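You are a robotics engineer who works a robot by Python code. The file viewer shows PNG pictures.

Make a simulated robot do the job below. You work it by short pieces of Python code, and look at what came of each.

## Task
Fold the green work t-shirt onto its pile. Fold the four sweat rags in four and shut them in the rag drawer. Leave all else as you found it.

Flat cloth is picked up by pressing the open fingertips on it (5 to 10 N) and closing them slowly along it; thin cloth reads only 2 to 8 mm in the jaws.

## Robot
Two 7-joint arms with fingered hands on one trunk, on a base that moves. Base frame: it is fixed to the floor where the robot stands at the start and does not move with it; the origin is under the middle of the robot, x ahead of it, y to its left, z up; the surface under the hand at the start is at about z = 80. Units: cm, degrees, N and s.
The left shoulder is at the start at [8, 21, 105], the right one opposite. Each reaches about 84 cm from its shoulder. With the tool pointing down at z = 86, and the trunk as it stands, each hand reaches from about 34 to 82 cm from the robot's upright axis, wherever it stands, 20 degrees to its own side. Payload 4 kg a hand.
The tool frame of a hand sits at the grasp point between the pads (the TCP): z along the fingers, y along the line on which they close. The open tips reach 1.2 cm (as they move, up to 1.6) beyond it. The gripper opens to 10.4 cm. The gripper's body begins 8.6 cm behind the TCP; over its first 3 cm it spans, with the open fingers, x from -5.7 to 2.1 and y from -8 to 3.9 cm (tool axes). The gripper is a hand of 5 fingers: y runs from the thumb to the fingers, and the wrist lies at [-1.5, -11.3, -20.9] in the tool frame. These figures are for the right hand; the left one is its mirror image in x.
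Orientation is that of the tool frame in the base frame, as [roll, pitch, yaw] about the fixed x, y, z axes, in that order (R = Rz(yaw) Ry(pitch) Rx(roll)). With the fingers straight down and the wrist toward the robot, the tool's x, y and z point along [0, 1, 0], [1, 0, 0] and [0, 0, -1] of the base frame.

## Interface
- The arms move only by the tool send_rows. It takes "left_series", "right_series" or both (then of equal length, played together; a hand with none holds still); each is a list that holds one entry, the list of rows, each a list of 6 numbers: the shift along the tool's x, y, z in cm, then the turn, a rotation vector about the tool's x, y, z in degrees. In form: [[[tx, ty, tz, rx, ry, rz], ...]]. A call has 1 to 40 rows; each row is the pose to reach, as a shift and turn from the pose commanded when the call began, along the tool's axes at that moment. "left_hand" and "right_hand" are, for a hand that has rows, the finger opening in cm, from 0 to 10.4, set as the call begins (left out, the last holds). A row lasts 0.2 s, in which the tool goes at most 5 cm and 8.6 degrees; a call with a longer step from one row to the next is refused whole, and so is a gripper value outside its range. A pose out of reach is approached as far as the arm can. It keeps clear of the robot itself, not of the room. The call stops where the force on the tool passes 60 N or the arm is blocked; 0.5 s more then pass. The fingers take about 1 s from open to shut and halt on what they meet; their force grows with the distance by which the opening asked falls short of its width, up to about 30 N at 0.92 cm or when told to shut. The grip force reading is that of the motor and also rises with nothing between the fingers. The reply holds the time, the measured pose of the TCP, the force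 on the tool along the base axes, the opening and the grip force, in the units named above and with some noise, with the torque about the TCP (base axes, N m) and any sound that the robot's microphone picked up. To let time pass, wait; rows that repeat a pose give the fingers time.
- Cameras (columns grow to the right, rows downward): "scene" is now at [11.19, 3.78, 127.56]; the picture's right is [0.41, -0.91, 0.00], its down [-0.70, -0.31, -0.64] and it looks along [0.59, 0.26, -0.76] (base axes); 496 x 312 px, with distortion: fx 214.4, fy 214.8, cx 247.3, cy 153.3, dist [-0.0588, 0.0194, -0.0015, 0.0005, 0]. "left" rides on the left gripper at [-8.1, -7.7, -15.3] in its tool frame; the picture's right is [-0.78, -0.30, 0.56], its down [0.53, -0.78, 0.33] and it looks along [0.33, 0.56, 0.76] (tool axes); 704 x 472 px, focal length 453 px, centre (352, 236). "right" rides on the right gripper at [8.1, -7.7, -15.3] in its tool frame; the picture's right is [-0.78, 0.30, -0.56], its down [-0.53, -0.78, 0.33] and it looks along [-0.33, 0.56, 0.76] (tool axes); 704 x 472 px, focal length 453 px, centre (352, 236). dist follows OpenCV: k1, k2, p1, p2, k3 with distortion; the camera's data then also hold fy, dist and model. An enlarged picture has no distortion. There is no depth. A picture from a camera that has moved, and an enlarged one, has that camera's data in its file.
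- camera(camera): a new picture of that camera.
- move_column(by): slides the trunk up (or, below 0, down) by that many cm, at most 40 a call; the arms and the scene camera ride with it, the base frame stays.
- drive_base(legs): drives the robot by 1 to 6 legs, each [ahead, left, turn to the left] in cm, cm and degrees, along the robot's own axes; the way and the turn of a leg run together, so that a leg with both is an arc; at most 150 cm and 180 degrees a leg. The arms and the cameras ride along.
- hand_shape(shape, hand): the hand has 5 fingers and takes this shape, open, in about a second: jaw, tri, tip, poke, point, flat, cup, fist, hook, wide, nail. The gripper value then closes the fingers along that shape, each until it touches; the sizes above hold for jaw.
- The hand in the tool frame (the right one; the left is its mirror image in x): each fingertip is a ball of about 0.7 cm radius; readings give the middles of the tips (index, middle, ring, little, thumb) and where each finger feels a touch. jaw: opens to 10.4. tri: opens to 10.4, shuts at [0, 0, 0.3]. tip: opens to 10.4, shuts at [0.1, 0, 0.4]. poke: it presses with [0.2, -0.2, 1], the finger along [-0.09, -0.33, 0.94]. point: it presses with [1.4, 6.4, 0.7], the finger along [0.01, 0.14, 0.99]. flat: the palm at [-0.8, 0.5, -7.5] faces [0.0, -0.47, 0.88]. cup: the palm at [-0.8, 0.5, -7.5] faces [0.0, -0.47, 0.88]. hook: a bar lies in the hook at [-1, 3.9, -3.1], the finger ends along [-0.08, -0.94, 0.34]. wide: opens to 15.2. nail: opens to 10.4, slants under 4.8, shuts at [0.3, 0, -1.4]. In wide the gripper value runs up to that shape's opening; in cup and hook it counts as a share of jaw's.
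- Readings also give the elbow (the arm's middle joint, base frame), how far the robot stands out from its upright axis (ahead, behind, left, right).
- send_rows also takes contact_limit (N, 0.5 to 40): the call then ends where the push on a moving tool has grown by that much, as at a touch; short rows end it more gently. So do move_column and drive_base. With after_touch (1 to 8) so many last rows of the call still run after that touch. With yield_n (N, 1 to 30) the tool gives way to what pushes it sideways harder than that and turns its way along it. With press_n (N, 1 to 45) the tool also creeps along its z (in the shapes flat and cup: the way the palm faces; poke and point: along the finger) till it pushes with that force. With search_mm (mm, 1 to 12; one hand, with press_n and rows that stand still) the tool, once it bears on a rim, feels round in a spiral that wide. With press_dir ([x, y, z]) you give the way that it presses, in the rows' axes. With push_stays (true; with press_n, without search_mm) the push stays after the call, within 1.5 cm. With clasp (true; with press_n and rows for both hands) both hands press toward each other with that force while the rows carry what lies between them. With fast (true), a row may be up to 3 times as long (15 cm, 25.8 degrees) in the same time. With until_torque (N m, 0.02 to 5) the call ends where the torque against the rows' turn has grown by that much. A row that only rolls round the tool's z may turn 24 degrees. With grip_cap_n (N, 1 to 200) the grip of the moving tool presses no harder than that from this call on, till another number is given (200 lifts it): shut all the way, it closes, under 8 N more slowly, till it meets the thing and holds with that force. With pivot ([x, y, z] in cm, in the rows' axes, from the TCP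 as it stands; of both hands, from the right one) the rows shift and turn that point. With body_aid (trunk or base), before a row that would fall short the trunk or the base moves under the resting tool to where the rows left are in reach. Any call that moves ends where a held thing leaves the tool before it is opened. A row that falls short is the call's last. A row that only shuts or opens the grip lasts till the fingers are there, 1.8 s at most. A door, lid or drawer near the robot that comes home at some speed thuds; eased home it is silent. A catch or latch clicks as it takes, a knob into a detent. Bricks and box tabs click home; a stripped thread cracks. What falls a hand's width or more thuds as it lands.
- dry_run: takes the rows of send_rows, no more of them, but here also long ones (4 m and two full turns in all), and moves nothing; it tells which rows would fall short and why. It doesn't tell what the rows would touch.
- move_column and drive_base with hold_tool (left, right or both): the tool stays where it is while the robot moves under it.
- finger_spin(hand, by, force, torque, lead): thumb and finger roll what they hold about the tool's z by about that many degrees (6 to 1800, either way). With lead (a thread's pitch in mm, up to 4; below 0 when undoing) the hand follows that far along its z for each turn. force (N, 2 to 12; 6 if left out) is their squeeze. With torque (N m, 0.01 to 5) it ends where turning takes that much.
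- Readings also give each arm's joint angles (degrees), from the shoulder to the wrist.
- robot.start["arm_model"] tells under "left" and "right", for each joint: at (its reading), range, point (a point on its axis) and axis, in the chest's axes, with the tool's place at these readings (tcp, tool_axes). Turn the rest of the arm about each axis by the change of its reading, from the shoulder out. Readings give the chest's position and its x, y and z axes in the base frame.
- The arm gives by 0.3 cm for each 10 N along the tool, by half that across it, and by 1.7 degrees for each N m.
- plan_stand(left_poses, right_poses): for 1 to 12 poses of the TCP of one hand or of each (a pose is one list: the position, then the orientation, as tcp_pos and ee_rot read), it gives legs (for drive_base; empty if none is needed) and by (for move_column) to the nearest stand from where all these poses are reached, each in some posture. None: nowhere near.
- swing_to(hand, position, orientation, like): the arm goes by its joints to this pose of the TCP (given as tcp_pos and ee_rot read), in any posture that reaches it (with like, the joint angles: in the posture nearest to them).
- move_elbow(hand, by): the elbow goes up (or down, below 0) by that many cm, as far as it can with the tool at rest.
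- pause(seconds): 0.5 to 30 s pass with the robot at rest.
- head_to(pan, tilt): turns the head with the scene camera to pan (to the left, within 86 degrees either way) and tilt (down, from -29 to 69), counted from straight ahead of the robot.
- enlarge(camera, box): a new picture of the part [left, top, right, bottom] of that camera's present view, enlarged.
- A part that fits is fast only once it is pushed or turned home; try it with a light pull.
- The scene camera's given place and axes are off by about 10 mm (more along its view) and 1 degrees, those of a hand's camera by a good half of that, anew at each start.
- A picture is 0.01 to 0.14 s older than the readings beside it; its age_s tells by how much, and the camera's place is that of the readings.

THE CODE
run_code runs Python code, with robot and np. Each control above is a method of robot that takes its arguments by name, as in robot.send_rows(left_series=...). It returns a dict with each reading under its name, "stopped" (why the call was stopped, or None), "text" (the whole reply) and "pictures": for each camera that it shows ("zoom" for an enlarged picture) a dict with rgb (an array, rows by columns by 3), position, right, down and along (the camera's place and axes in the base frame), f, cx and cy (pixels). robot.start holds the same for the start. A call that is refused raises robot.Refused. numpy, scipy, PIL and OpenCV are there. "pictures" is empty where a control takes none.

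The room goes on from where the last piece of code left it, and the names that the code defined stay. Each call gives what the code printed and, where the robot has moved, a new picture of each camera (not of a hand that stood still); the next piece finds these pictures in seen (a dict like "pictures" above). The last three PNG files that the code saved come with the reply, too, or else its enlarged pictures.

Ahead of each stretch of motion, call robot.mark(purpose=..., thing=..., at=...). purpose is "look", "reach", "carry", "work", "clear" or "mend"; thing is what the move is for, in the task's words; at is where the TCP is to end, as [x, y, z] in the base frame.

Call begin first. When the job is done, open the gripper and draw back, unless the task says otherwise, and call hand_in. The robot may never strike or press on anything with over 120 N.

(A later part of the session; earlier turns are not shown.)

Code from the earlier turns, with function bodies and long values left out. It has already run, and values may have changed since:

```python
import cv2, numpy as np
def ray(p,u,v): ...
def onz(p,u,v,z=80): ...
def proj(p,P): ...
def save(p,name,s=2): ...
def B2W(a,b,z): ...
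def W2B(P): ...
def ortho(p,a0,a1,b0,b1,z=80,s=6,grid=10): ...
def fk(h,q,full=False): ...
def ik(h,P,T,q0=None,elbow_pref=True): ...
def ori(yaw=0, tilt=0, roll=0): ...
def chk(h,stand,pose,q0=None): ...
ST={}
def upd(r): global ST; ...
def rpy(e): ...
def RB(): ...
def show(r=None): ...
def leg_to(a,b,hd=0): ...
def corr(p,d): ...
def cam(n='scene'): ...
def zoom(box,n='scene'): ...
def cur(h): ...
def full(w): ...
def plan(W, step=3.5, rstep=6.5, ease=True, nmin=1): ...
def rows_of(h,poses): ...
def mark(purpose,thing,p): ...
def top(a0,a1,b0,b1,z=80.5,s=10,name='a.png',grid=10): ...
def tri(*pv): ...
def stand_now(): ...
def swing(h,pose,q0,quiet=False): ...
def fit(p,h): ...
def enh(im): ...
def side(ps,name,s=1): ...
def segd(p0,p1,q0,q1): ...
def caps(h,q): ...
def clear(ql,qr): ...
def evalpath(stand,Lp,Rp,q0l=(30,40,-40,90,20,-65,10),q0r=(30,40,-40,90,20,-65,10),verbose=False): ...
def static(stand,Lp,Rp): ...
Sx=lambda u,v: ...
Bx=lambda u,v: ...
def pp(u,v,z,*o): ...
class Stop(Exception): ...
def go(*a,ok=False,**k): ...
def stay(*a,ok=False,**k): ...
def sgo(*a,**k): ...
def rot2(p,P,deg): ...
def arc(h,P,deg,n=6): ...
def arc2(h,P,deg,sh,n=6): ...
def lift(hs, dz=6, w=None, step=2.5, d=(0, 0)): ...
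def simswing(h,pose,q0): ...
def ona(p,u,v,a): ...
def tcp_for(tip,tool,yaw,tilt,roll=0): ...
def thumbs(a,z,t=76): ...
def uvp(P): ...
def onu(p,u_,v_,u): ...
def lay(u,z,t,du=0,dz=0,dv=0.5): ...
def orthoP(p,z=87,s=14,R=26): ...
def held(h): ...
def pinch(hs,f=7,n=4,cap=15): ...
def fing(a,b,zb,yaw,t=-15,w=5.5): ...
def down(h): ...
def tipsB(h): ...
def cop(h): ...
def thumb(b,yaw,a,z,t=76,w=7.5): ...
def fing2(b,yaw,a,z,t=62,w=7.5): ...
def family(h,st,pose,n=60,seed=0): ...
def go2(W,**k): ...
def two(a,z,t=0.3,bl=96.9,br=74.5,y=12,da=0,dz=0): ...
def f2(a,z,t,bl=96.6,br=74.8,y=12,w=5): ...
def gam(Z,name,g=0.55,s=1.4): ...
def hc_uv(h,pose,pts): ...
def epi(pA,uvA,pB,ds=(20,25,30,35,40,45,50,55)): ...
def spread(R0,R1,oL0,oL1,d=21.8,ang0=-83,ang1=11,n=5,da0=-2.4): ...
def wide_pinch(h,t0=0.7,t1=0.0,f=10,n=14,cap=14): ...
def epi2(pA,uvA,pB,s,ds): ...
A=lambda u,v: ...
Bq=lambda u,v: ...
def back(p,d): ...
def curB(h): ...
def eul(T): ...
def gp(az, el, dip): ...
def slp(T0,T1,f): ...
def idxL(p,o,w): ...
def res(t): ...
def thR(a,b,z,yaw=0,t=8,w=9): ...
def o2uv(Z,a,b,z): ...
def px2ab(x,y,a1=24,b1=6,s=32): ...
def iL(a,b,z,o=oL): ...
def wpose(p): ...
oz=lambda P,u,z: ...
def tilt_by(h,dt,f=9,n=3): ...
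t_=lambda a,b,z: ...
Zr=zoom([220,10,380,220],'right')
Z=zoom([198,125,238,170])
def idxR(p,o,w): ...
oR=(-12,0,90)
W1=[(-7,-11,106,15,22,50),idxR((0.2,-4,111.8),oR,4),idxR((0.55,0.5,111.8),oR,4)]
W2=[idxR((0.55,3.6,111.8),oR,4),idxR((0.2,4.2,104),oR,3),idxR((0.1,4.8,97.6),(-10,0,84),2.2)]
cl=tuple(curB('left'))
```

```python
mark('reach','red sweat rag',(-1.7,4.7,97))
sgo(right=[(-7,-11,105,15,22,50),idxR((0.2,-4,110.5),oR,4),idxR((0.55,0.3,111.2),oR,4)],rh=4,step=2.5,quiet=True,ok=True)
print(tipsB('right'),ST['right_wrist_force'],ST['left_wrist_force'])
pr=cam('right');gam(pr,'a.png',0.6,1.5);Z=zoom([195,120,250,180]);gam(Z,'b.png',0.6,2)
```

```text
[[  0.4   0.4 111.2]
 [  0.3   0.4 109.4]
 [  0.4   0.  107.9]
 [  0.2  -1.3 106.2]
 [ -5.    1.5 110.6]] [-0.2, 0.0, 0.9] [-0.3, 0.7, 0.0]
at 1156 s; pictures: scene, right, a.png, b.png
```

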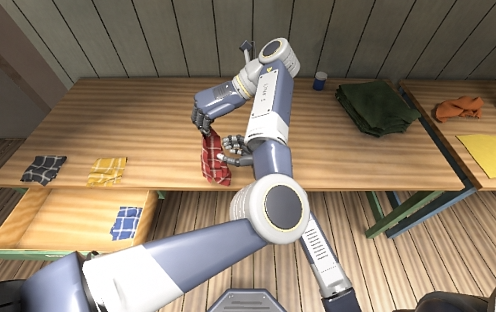

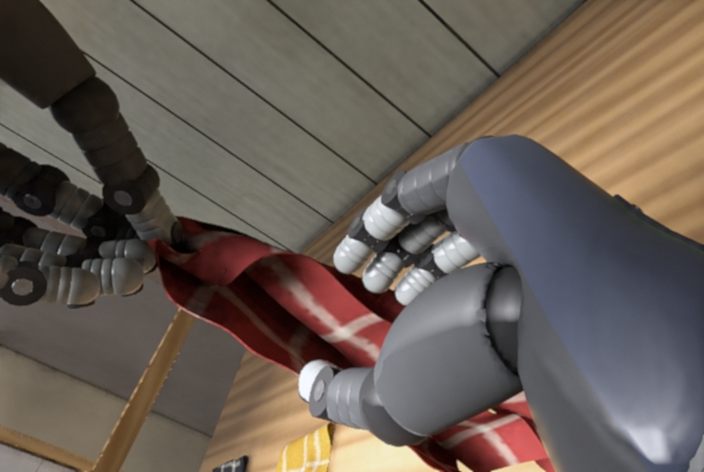

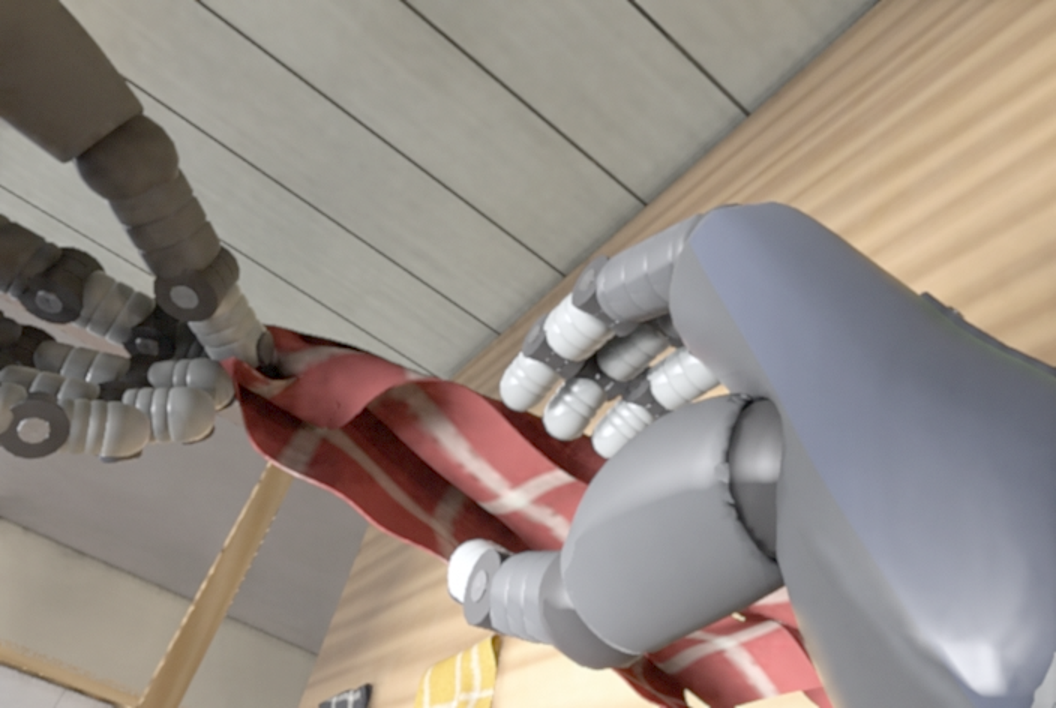

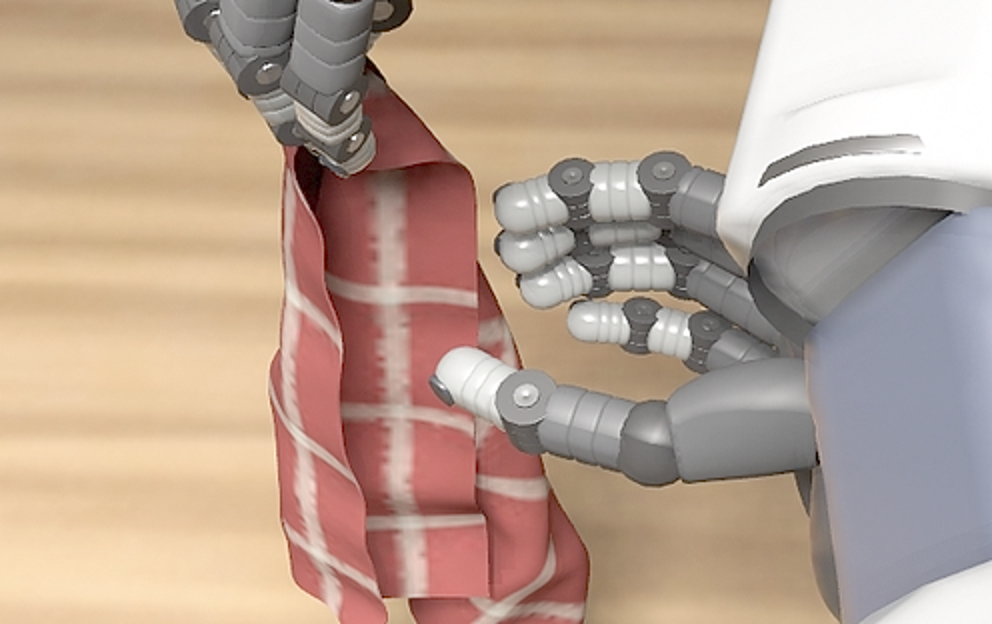

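```python
print('X31',np.round(tri((pr,np.array((517,500))/1.5),(Z,np.array((390,293))/2)),1),'Ed',np.round(tri((pr,np.array((563,470))/1.5),(Z,np.array((476,297))/2)),1))
print('edge');epi2(pr,np.array((497,405))/1.5,Z,2,[19,20,21,22,23])
print('lobe');epi2(pr,np.array((545,420))/1.5,Z,2,[20,21,22,23,24,25])
print('lobe');epi2(pr,np.array((590,440))/1.5,Z,2,[20,21,22,23,24,25])
```

```text
X31 [ -0.6   4.2 108.3   0. ] Ed [ -0.7   1.8 108.3   0. ]
edge
   19 [ -1.    0.4 111.8] [513. 225.]
   20 [ -0.4   1.1 111.5] [490. 216.]
   21 [  0.2   1.8 111.2] [468. 207.]
   22 [  0.9   2.5 110.8] [447. 198.]
   23 [  1.5   3.2 110.5] [426. 189.]
lobe
   20 [ -0.5   0.4 110.2] [518. 250.]
   21 [  0.1   1.1 109.8] [497. 242.]
   22 [  0.8   1.8 109.4] [477. 234.]
   23 [  1.4   2.4 109. ] [458. 227.]
   24 [  2.    3.1 108.6] [439. 220.]
   25 [  2.7   3.7 108.2] [420. 212.]
lobe
   20 [ -0.8  -0.2 108.9] [542. 286.]
   21 [ -0.1   0.5 108.4] [523. 280.]
   22 [  0.5   1.1 108. ] [504. 274.]
   23 [  1.1   1.7 107.5] [485. 268.]
   24 [  1.7   2.4 107. ] [467. 262.]
   25 [  2.3   3.  106.6] [450. 256.]
at 1156 s; pictures: none, as the robot has not moved
```

```python
sgo(right=[idxR((1.1,1.2,112.0),oR,4),idxR((1.1,4.3,112.0),oR,4)],step=1.0,quiet=True,ok=True)
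print(tipsB('right'),ST['right_wrist_force'],ST['left_wrist_force'])
pr=cam('right');gam(pr,'a.png',0.6,1.5);Z=zoom([190,120,245,185]);gam(Z,'b.png',0.6,2)
```

```text
[[  1.1   4.4 111.8]
 [  1.1   4.4 110. ]
 [  1.2   4.  108.5]
 [  1.    2.7 106.8]
 [ -4.2   5.5 111.1]] [-0.9, 0.2, 0.3] [-0.3, 0.5, -0.8]
at 1160 s; pictures: scene, right, a.png, b.png
```

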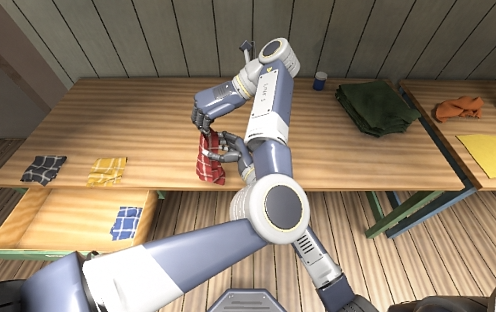

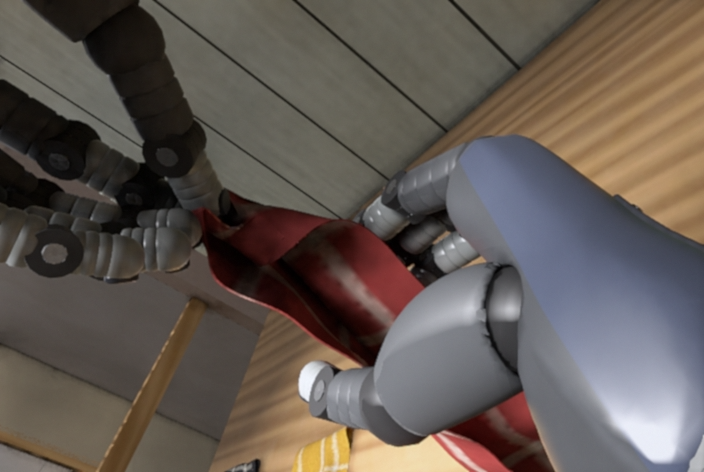

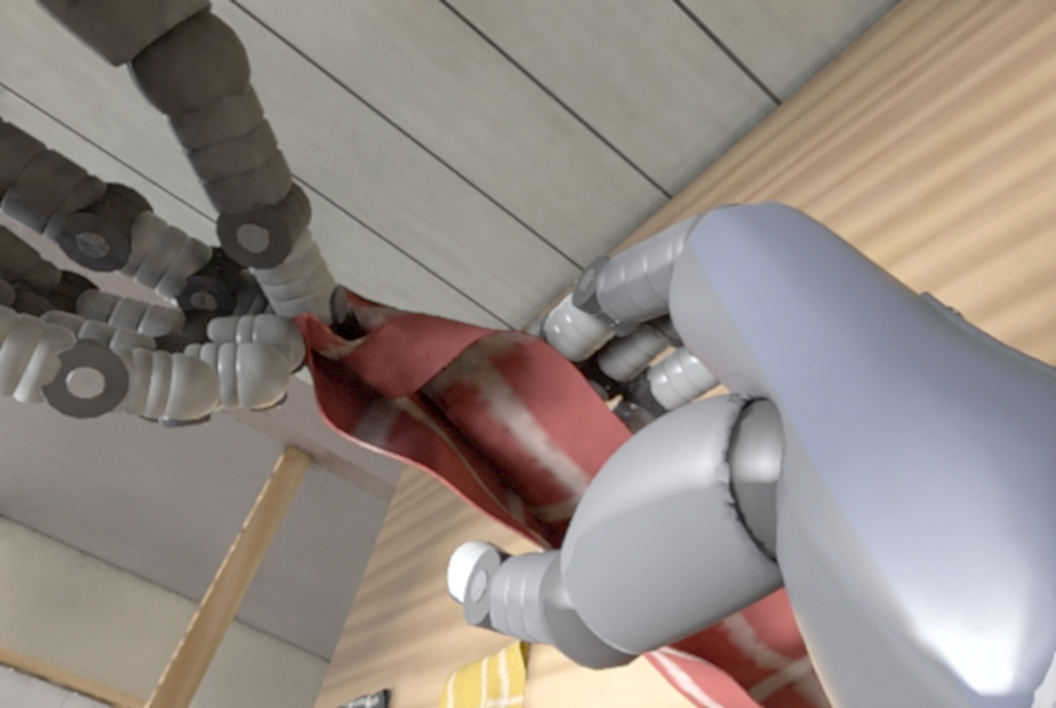

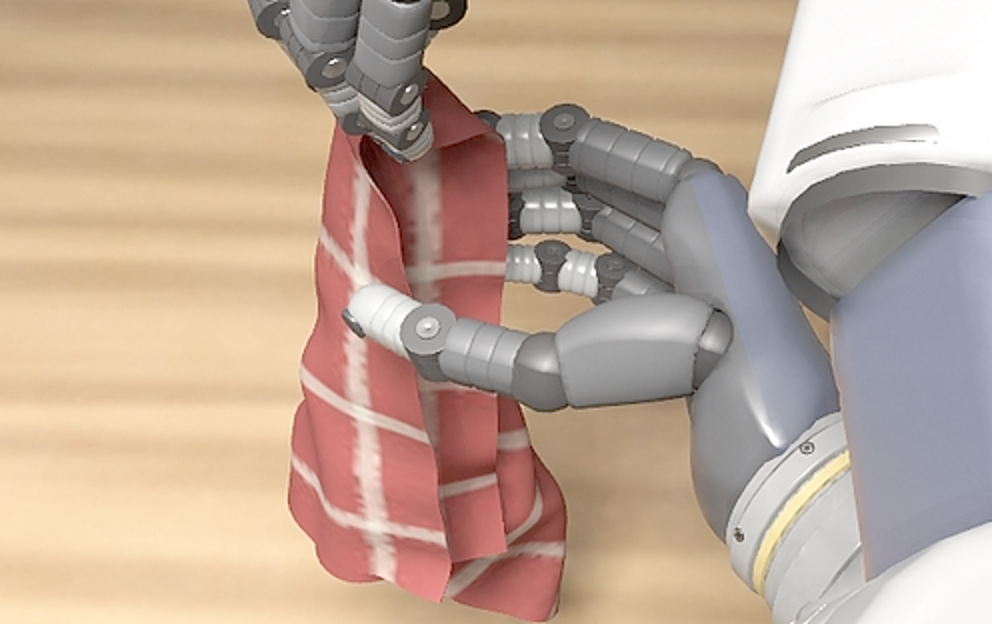

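```python
sgo(right=[idxR((0.9,4.4,107),oR,4),idxR((0.6,4.6,102.5),(-12,0,88),4)],step=1.2,quiet=True,ok=True)
print(tipsB('right'))
pr=cam('right');gam(pr,'a.png',0.6,1.5);Z=zoom([190,130,245,190]);gam(Z,'b.png',0.6,2)
```

```text
[[  0.5   4.8 102.7]
 [  0.4   4.8 101. ]
 [  0.5   4.3  99.4]
 [  0.2   3.   97.8]
 [ -4.9   5.9 102.1]]
at 1167 s; pictures: scene, right, a.png, b.png
```

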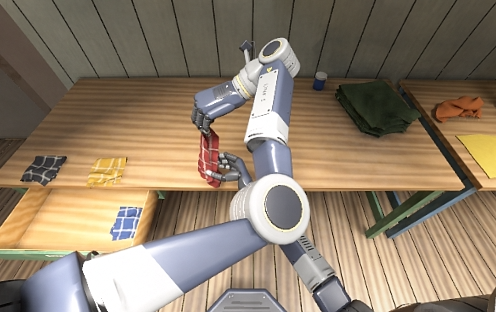

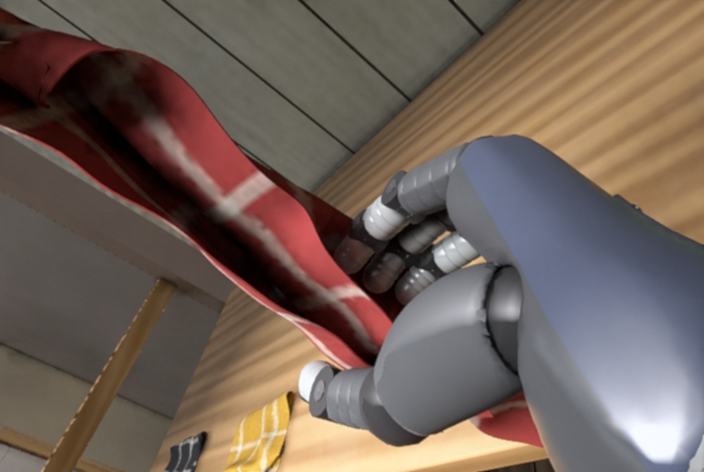

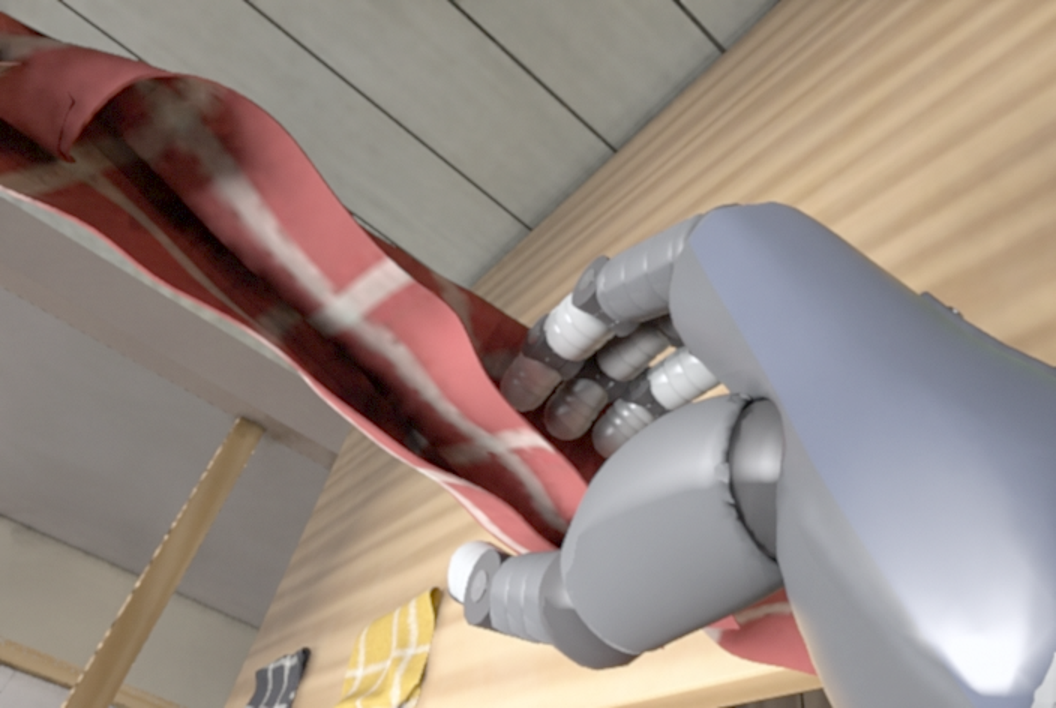

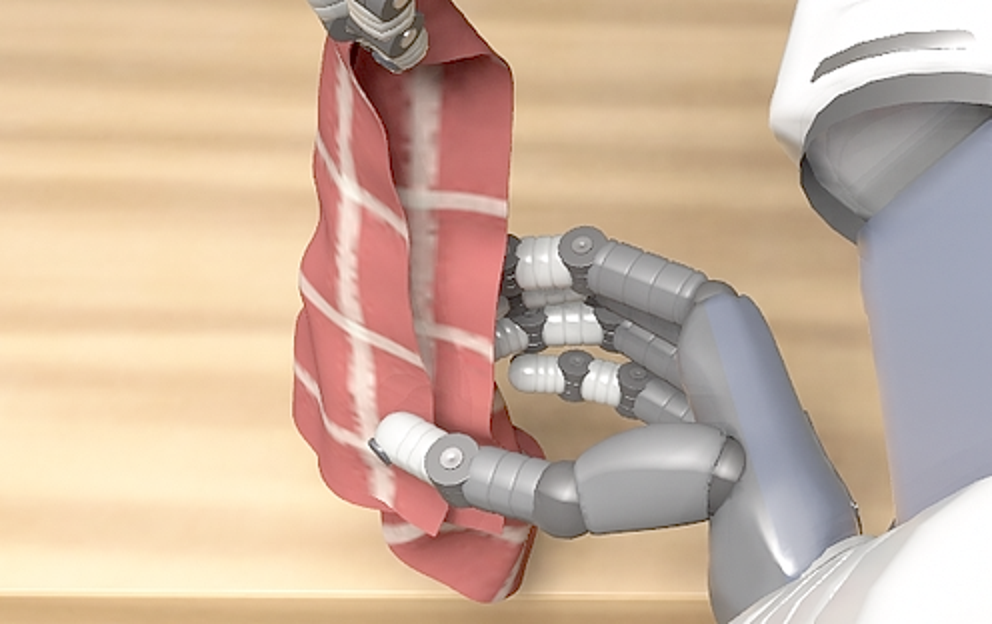

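```python
print('Eb',np.round(tri((pr,np.array((547,440))/1.5),(Z,np.array((492,353))/2)),1),'X21',np.round(tri((pr,np.array((495,442))/1.5),(Z,np.array((430,335))/2)),1))
print('f1 edge');epi2(Z,np.array((420,363))/2,pr,1.5,[60,62,63,64,65,66,67,68])
print('f1 tip');epi2(Z,np.array((435,535))/2,pr,1.5,[66,68,69,70,71,72])
print('f3 tip');epi2(Z,np.array((503,530))/2,pr,1.5,[68,70,71,72,73,74])
```

```text
Eb [ -2.2   3.4 102.4   0.1] X21 [ -1.7   5.2 102.8   0. ]
f1 edge
   60 [ -7.1   4.1 109. ] [200. 486.]
   62 [ -5.9   4.4 107.4] [298. 483.]
   63 [ -5.4   4.6 106.6] [339. 482.]
   64 [ -4.8   4.8 105.8] [376. 481.]
   65 [ -4.3   4.9 104.9] [409. 480.]
   66 [ -3.7   5.1 104.1] [439. 479.]
   67 [ -3.1   5.3 103.3] [466. 478.]
   68 [ -2.6   5.5 102.5] [491. 478.]
f1 tip
   66 [ -7.8   4.6 101.4] [508. 692.]
   68 [-6.8  4.9 99.7] [562. 676.]
   69 [-6.3  5.1 98.8] [586. 669.]
   70 [-5.8  5.3 98. ] [608. 663.]
   71 [-5.3  5.4 97.1] [627. 657.]
   72 [-4.8  5.6 96.3] [646. 652.]
f3 tip
   68 [-6.6  2.9 99.5] [629. 650.]
   70 [-5.6  3.2 97.8] [673. 637.]
   71 [-5.   3.4 96.9] [692. 632.]
   72 [-4.5  3.5 96.1] [710. 627.]
   73 [-4.   3.6 95.2] [726. 622.]
   74 [-3.5  3.8 94.4] [741. 618.]
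at 1167 s; pictures: none, as the robot has not moved
```

```python
sgo(right=[idxR((0.2,4.8,100),(-2,0,86),3.6),idxR((-0.5,5.0,97.4),(8,0,82),3.2)],rh=3.2,step=1.2,rstep=5,quiet=True,ok=True)
print(tipsB('right'))
pr=cam('right');Zr=zoom([220,180,480,440],'right');gam(Zr,'a.png',0.55,1.4);Z=zoom([193,150,238,195]);gam(Z,'b.png',0.6,2)
```

```text
[[-0.2  4.9 97.4]
 [-0.3  4.7 95.8]
 [-0.1  4.1 94.2]
 [ 0.3  2.7 92.8]
 [-5.   4.1 96.8]]
at 1170 s; pictures: scene, right, a.png, b.png
```

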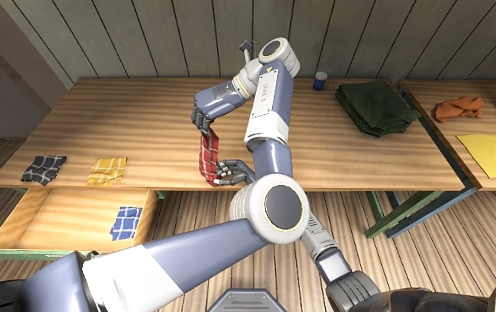

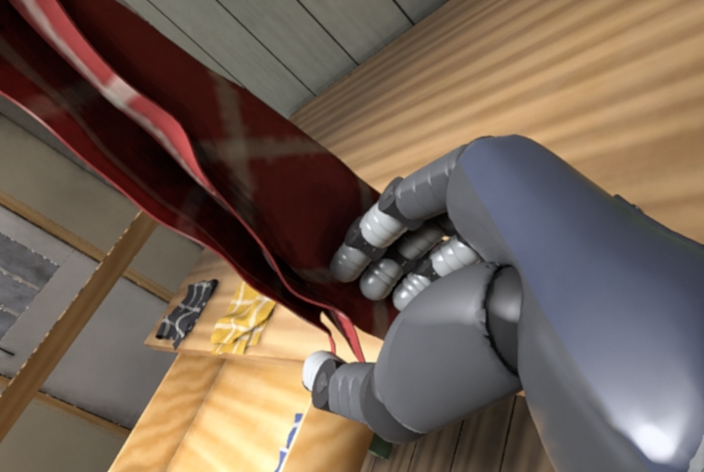

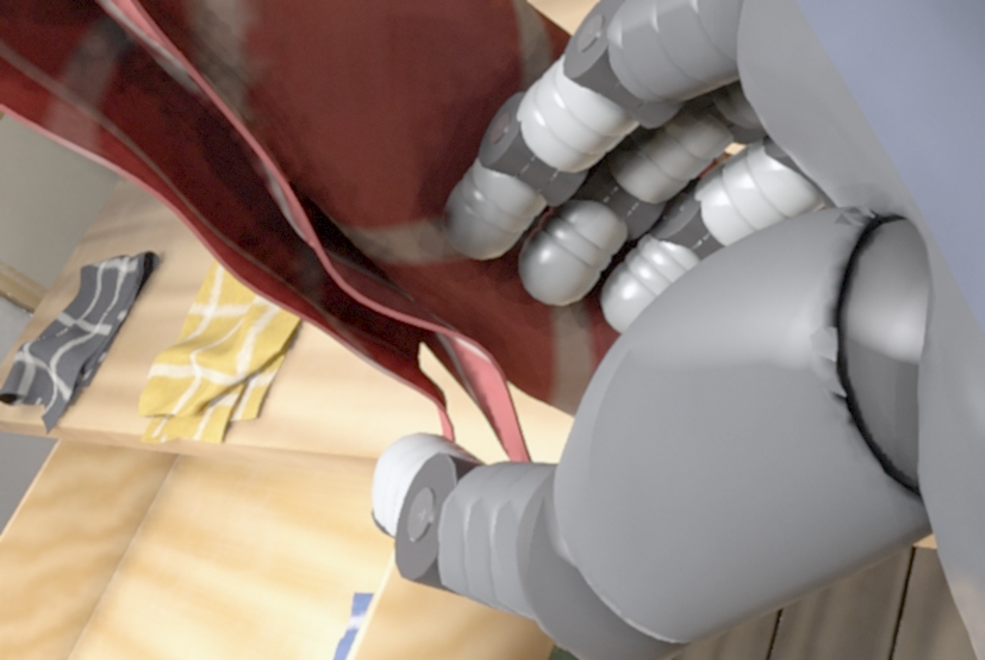

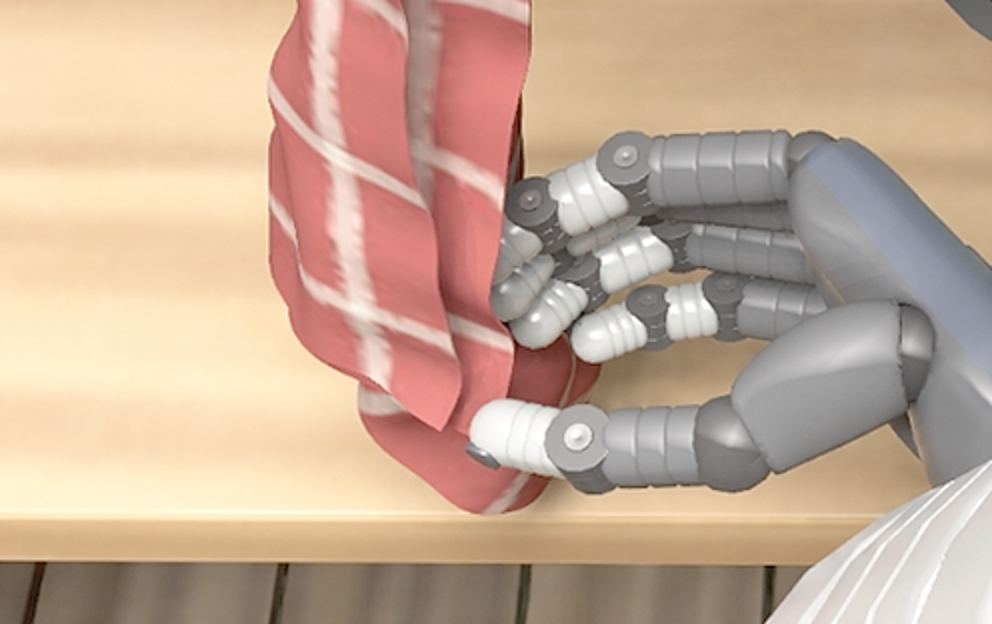

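```python
print('Ea',np.round(tri((Zr,np.array((450,335))/1.4),(Z,np.array((513,343))/2)),1),'Eb',np.round(tri((Zr,np.array((275,180))/1.4),(Z,np.array((503,190))/2)),1))
print('f1 stripe');epi2(Z,np.array((455,347))/2,Zr,1.4,[69,70,71,72,73,74])
print('f1 tip');epi2(Z,np.array((443,430))/2,Zr,1.4,[70,71,72,73,74])
print('f3 X11');epi2(Z,np.array((450,322))/2,Zr,1.4,[71,72,73,74,75])
```

```text
Ea [-3.   4.  97.5  0. ] Eb [ -2.1   3.9 101.6   0.6]
f1 stripe
   69 [-4.6  4.9 99.9] [256. 357.]
   70 [-4.  5. 99.] [311. 353.]
   71 [-3.5  5.2 98.2] [361. 349.]
   72 [-3.   5.4 97.4] [407. 346.]
   73 [-2.5  5.5 96.5] [450. 343.]
   74 [-1.9  5.7 95.7] [490. 340.]
f1 tip
   70 [-5.7  5.3 98.1] [303. 482.]
   71 [-5.2  5.4 97.2] [354. 475.]
   72 [-4.7  5.6 96.4] [401. 468.]
   73 [-4.2  5.8 95.5] [445. 462.]
   74 [-3.7  5.9 94.7] [485. 457.]
f3 X11
   71 [-3.   5.3 98.5] [354. 312.]
   72 [-2.5  5.5 97.7] [400. 310.]
   73 [-2.   5.7 96.9] [443. 307.]
   74 [-1.4  5.8 96. ] [483. 305.]
   75 [-0.9  6.  95.2] [520. 304.]
at 1170 s; pictures: none, as the robot has not moved
```

```python
sgo(right=[(-2.7,4.1,96.4,7,0,82),(-2.6,5.0,96.0,4,0,82)],rh=1.5,step=0.6,quiet=True,ok=True)
print(tipsB('right'))
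Zr=zoom([240,220,440,420],'right');gam(Zr,'a.png',0.55,1.4);Z=zoom([193,155,233,195]);gam(Z,'b.png',0.6,2)
```

```text
[[-1.3  5.5 96.4]
 [-1.3  5.4 94.7]
 [-1.5  4.7 93.1]
 [-1.2  3.4 91.8]
 [-4.1  5.1 95.8]]
at 1172 s; pictures: scene, right, a.png, b.png
```

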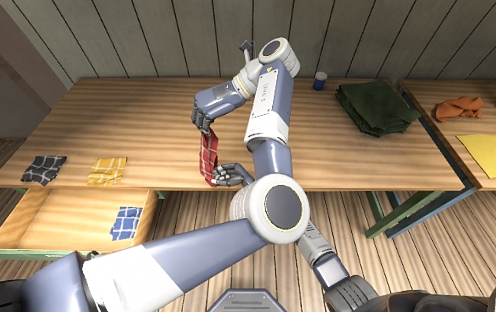

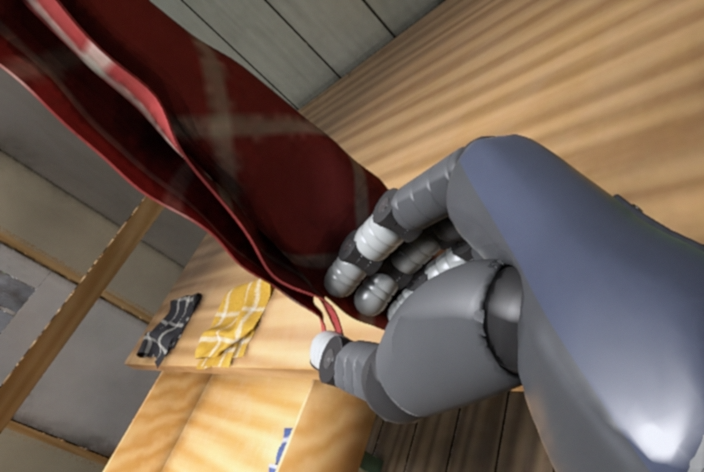

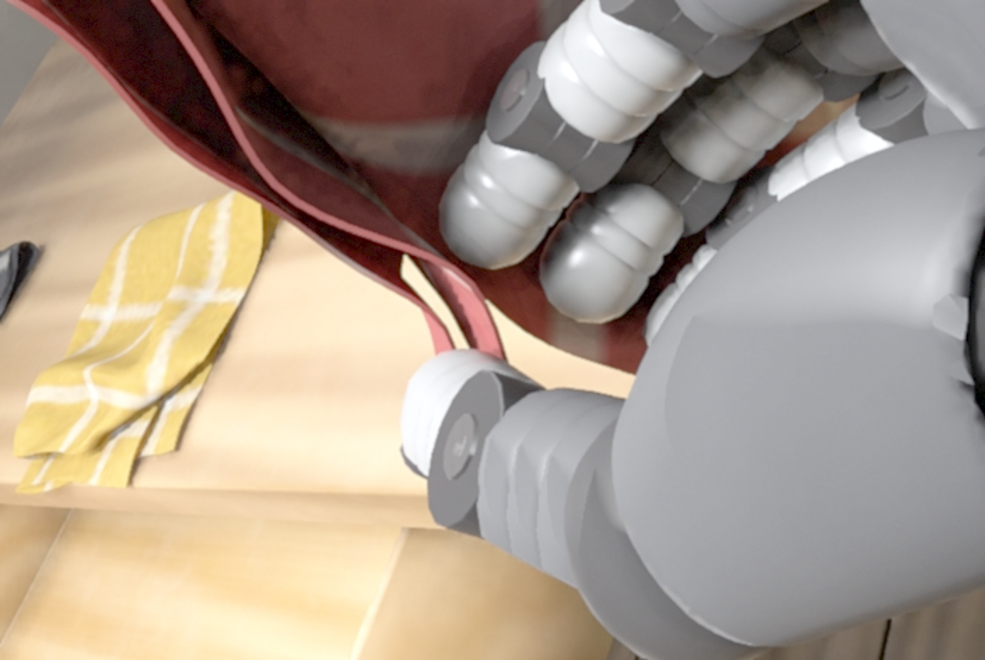

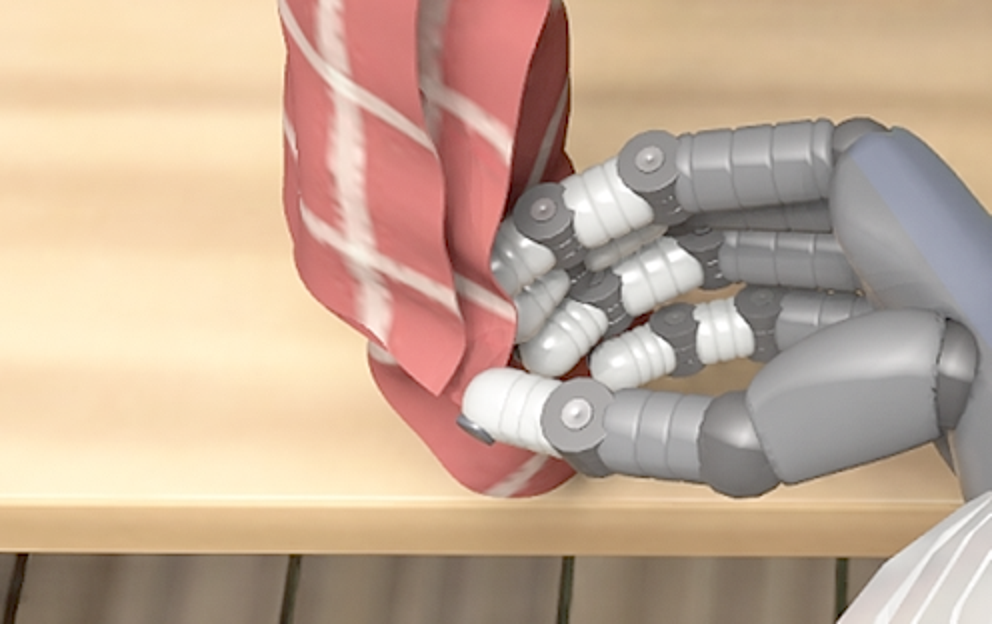

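```python
import inspect
print(curB('left'), curB('right'))
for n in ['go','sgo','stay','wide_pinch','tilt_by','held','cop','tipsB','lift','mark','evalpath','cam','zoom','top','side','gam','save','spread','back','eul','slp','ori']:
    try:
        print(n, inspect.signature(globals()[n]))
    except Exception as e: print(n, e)
pL=cam('left'); pR=cam('right'); pS=cam('scene')
print(type(pL))
```

```text
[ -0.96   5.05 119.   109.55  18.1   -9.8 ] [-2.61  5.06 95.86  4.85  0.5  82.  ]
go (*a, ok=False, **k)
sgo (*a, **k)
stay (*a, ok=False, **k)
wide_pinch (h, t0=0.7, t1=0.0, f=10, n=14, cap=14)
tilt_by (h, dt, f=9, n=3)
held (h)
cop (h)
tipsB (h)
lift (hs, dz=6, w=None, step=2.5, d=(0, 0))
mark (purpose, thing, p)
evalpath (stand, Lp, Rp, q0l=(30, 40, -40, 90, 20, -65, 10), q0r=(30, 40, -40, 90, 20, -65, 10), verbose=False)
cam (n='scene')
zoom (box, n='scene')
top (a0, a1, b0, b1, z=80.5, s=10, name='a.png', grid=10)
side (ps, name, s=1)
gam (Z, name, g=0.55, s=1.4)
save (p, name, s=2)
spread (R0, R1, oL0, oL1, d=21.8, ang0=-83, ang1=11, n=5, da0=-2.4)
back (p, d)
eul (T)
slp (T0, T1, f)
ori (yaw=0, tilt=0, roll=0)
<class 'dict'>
at 1173 s; pictures: none, as the robot has not moved
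```

```python
from PIL import Image
Image.fromarray(pR['rgb']).resize((1408,944),Image.LANCZOS).save('r.png')
Image.fromarray(pL['rgb']).resize((1408,944),Image.LANCZOS).save('l.png')
Image.fromarray(pS['rgb']).resize((1488,936),Image.LANCZOS).save('s.png')
```

```text
at 1173 s; pictures: r.png, l.png, s.png
```

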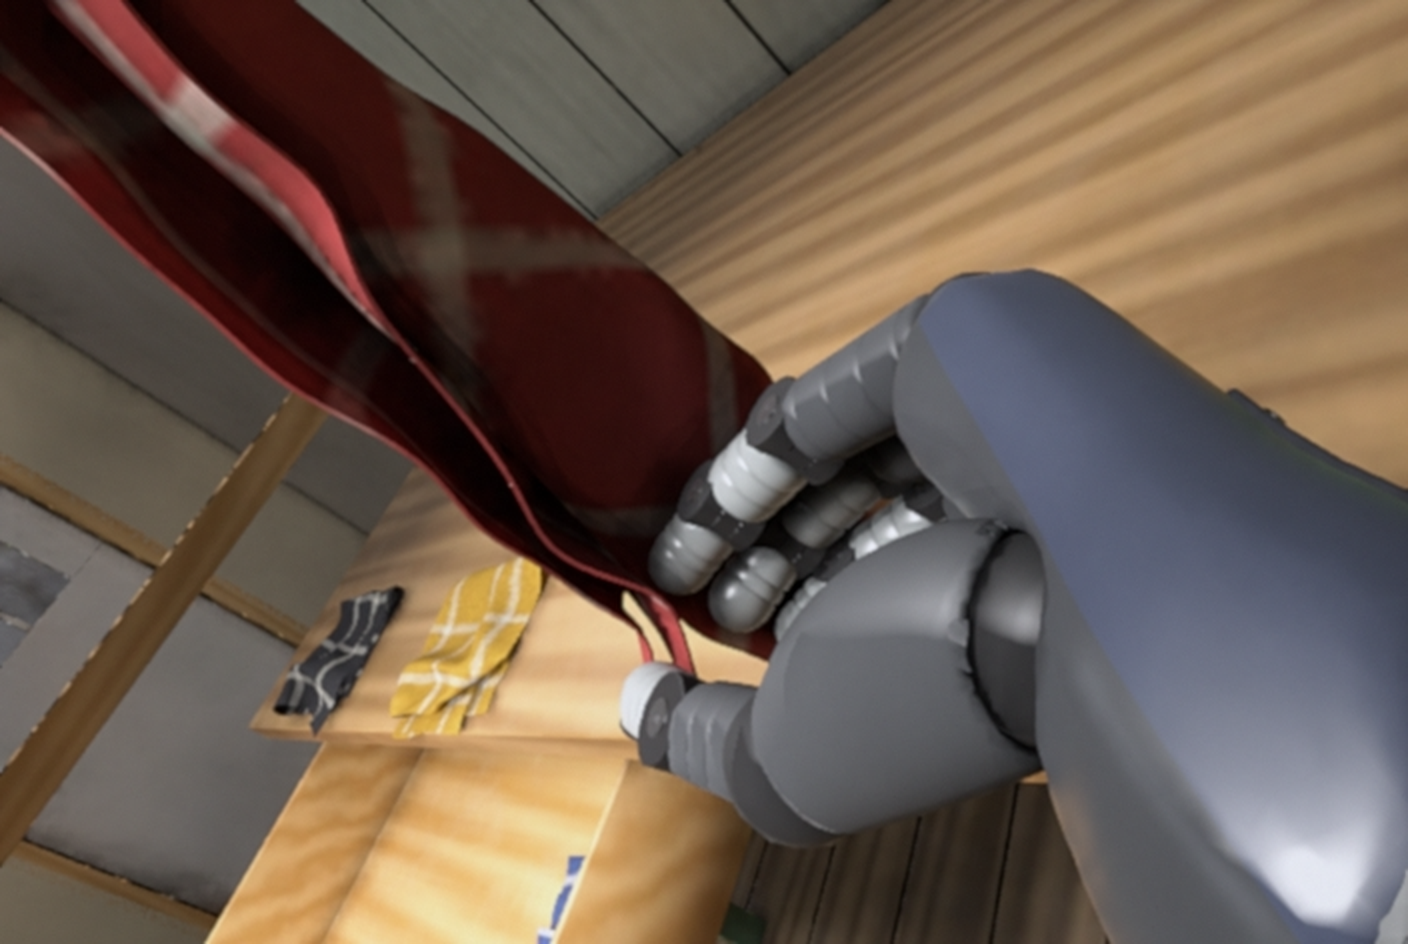

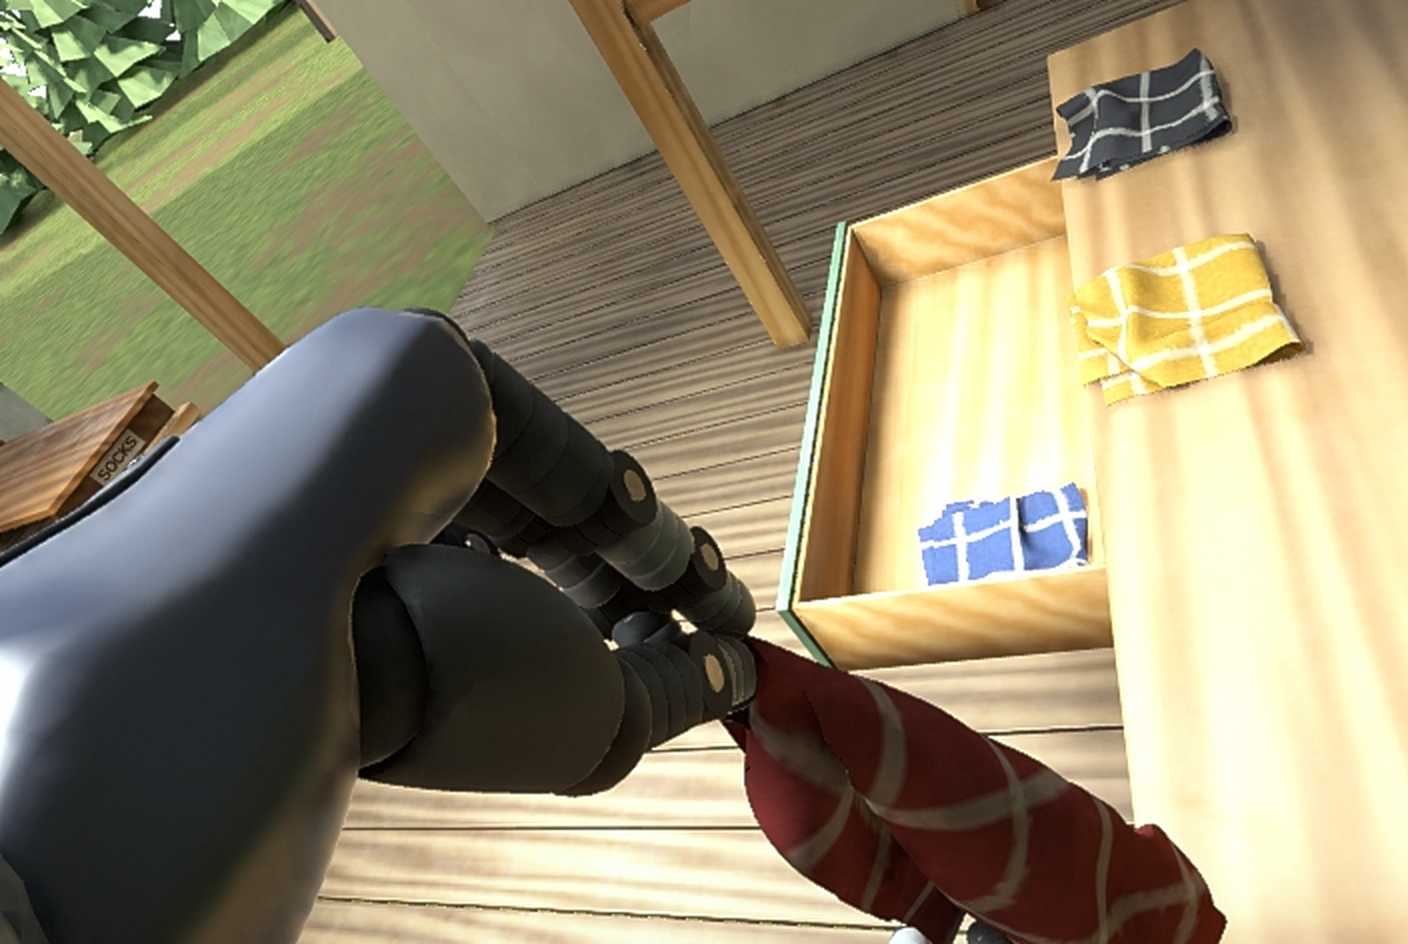

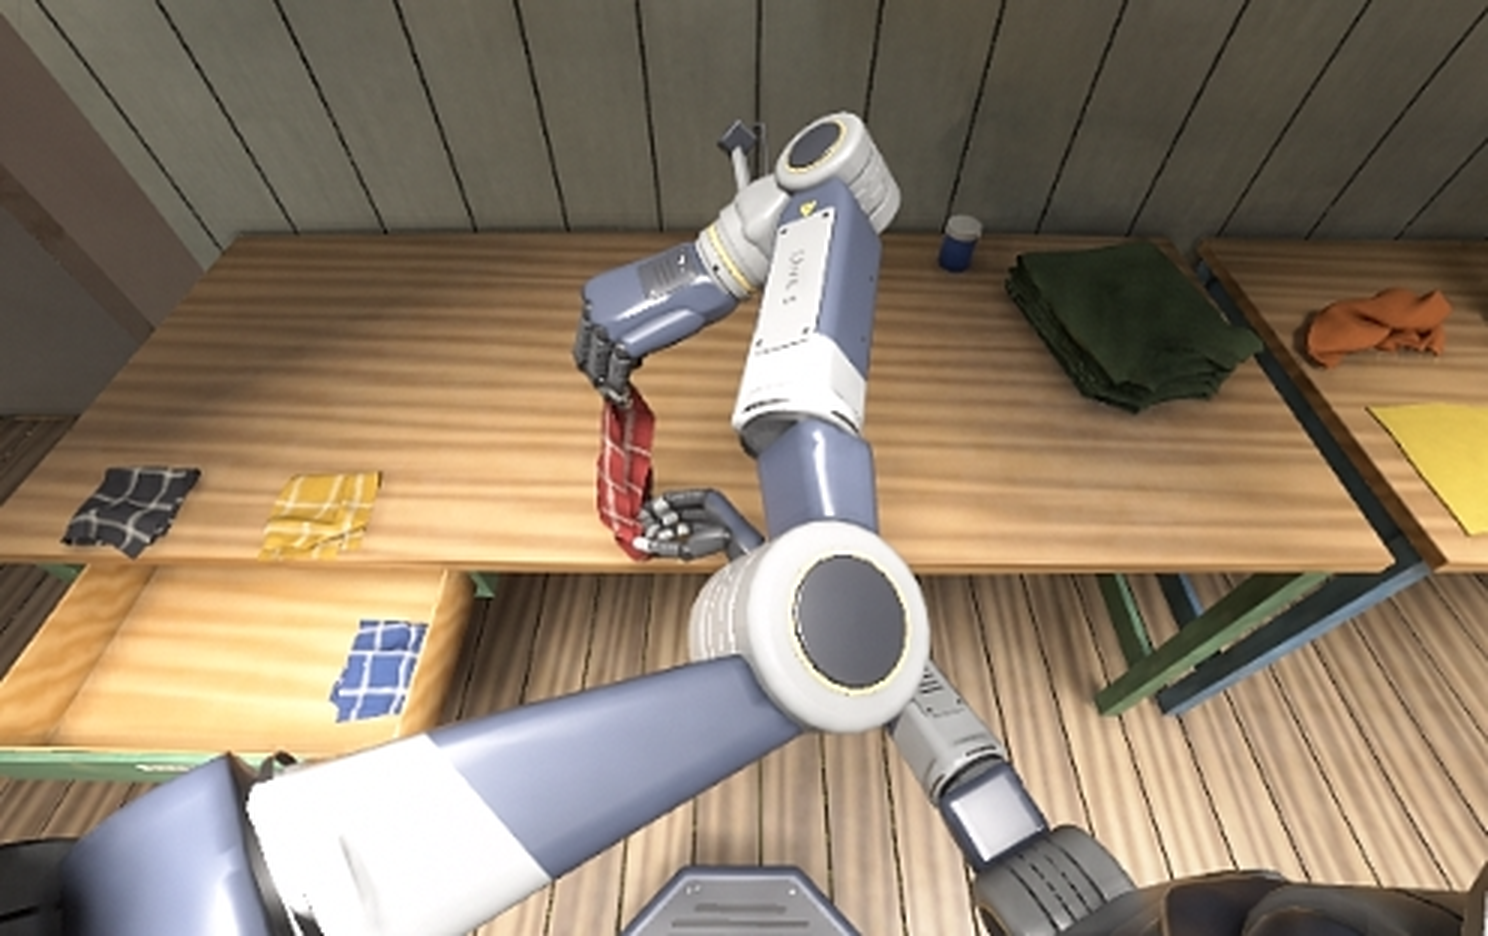

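```python
z1=zoom([240,220,420,380],'right'); gam(z1,'a.png')
z2=zoom([185,120,245,195],'scene'); gam(z2,'b.png')
z3=zoom([360,340,640,472],'left'); gam(z3,'c.png')
print(tipsB('right'), tipsB('left'))
```

```text
[[-1.3  5.5 96.4]
 [-1.3  5.4 94.7]
 [-1.5  4.7 93.1]
 [-1.2  3.4 91.8]
 [-4.1  5.1 95.8]] [[ -0.5   5.8 118.8]
 [ -2.    4.9 118.5]
 [ -3.4   4.2 118.6]
 [ -5.    3.4 119.4]
 [ -0.6   4.5 118.3]]
at 1173 s; pictures: a.png, b.png, c.png
```

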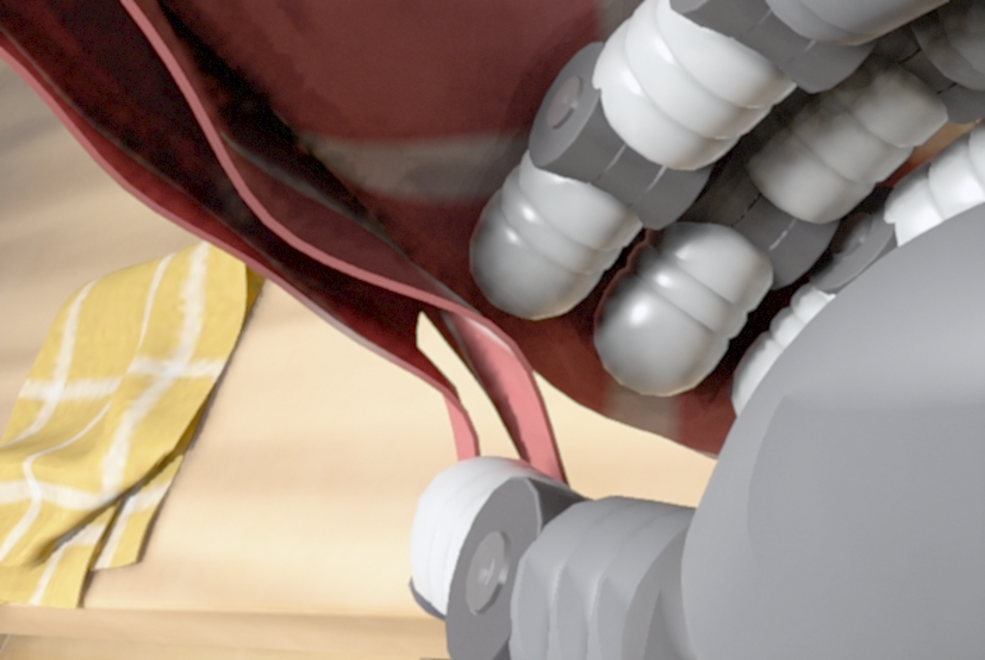

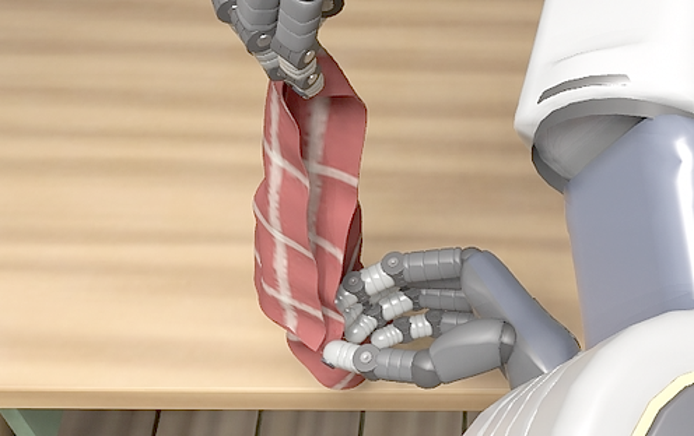

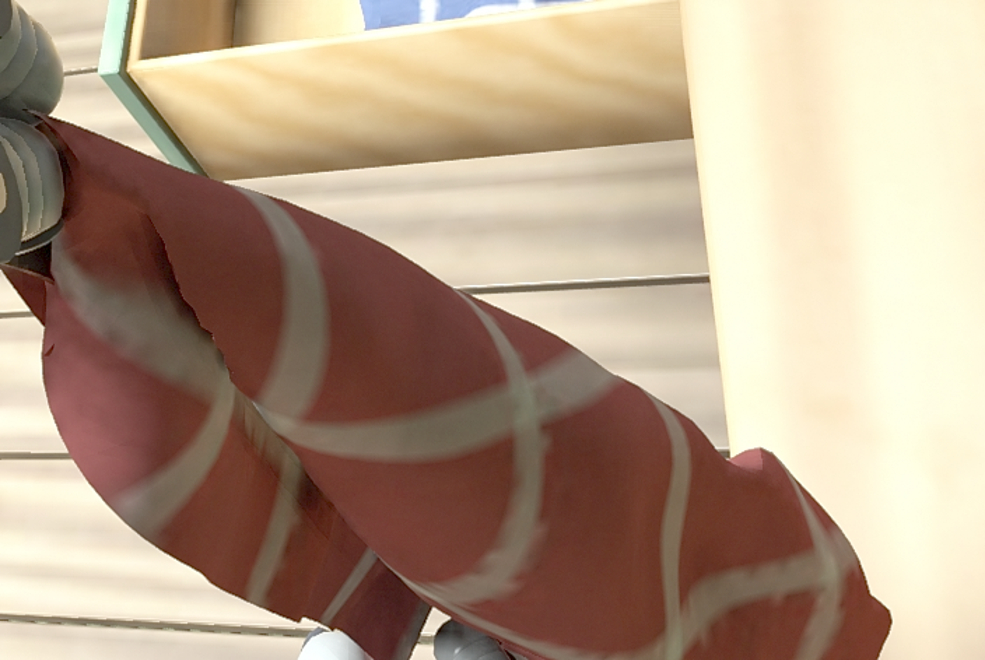

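```python
c=curB('right')
mark('mend','red sweat rag',(c[0],c[1]+0.6,c[2]))
go(right=[(c[0]-0.1,c[1]+0.6,c[2],4,0,82)],step=0.5,quiet=True)
stay(['right'],5,w=0,grip_cap_n=7.5)
print(held('right'),ST['right_grasp_force'])
z1=zoom([240,220,420,380],'right'); gam(z1,'a.png')
z2=zoom([185,120,245,195],'scene'); gam(z2,'b.png')
```

```text
t 1175.4 stop None | base [-53.26  -6.17] hd 0.4 chest z 134.53
  left [ -0.97   5.05 119.  ] F [ 0.14 -0.79  0.1 ] w 0.0 g 11.3 q [ -52.   79.   64.   47. -121. -115.  106.] el [-29.  -9. 128.]
  right [-2.84  5.63 95.9 ] F [-0.28  0.1  -0.6 ] w 0.02 g 7.2 q [  1.  14. -28.  59. 114. -34. -29.] el [-40. -28. 105.]
  >> left_mean force: [-0.16, 0.19, -0.07]
  >> right_mean force: [-0.11, 0.19, 0.25]
  >> right joints allow a turn about the tool's z of: [0.0, -50.0]
0.92 7.2
at 1176 s; pictures: scene, right, a.png, b.png
```

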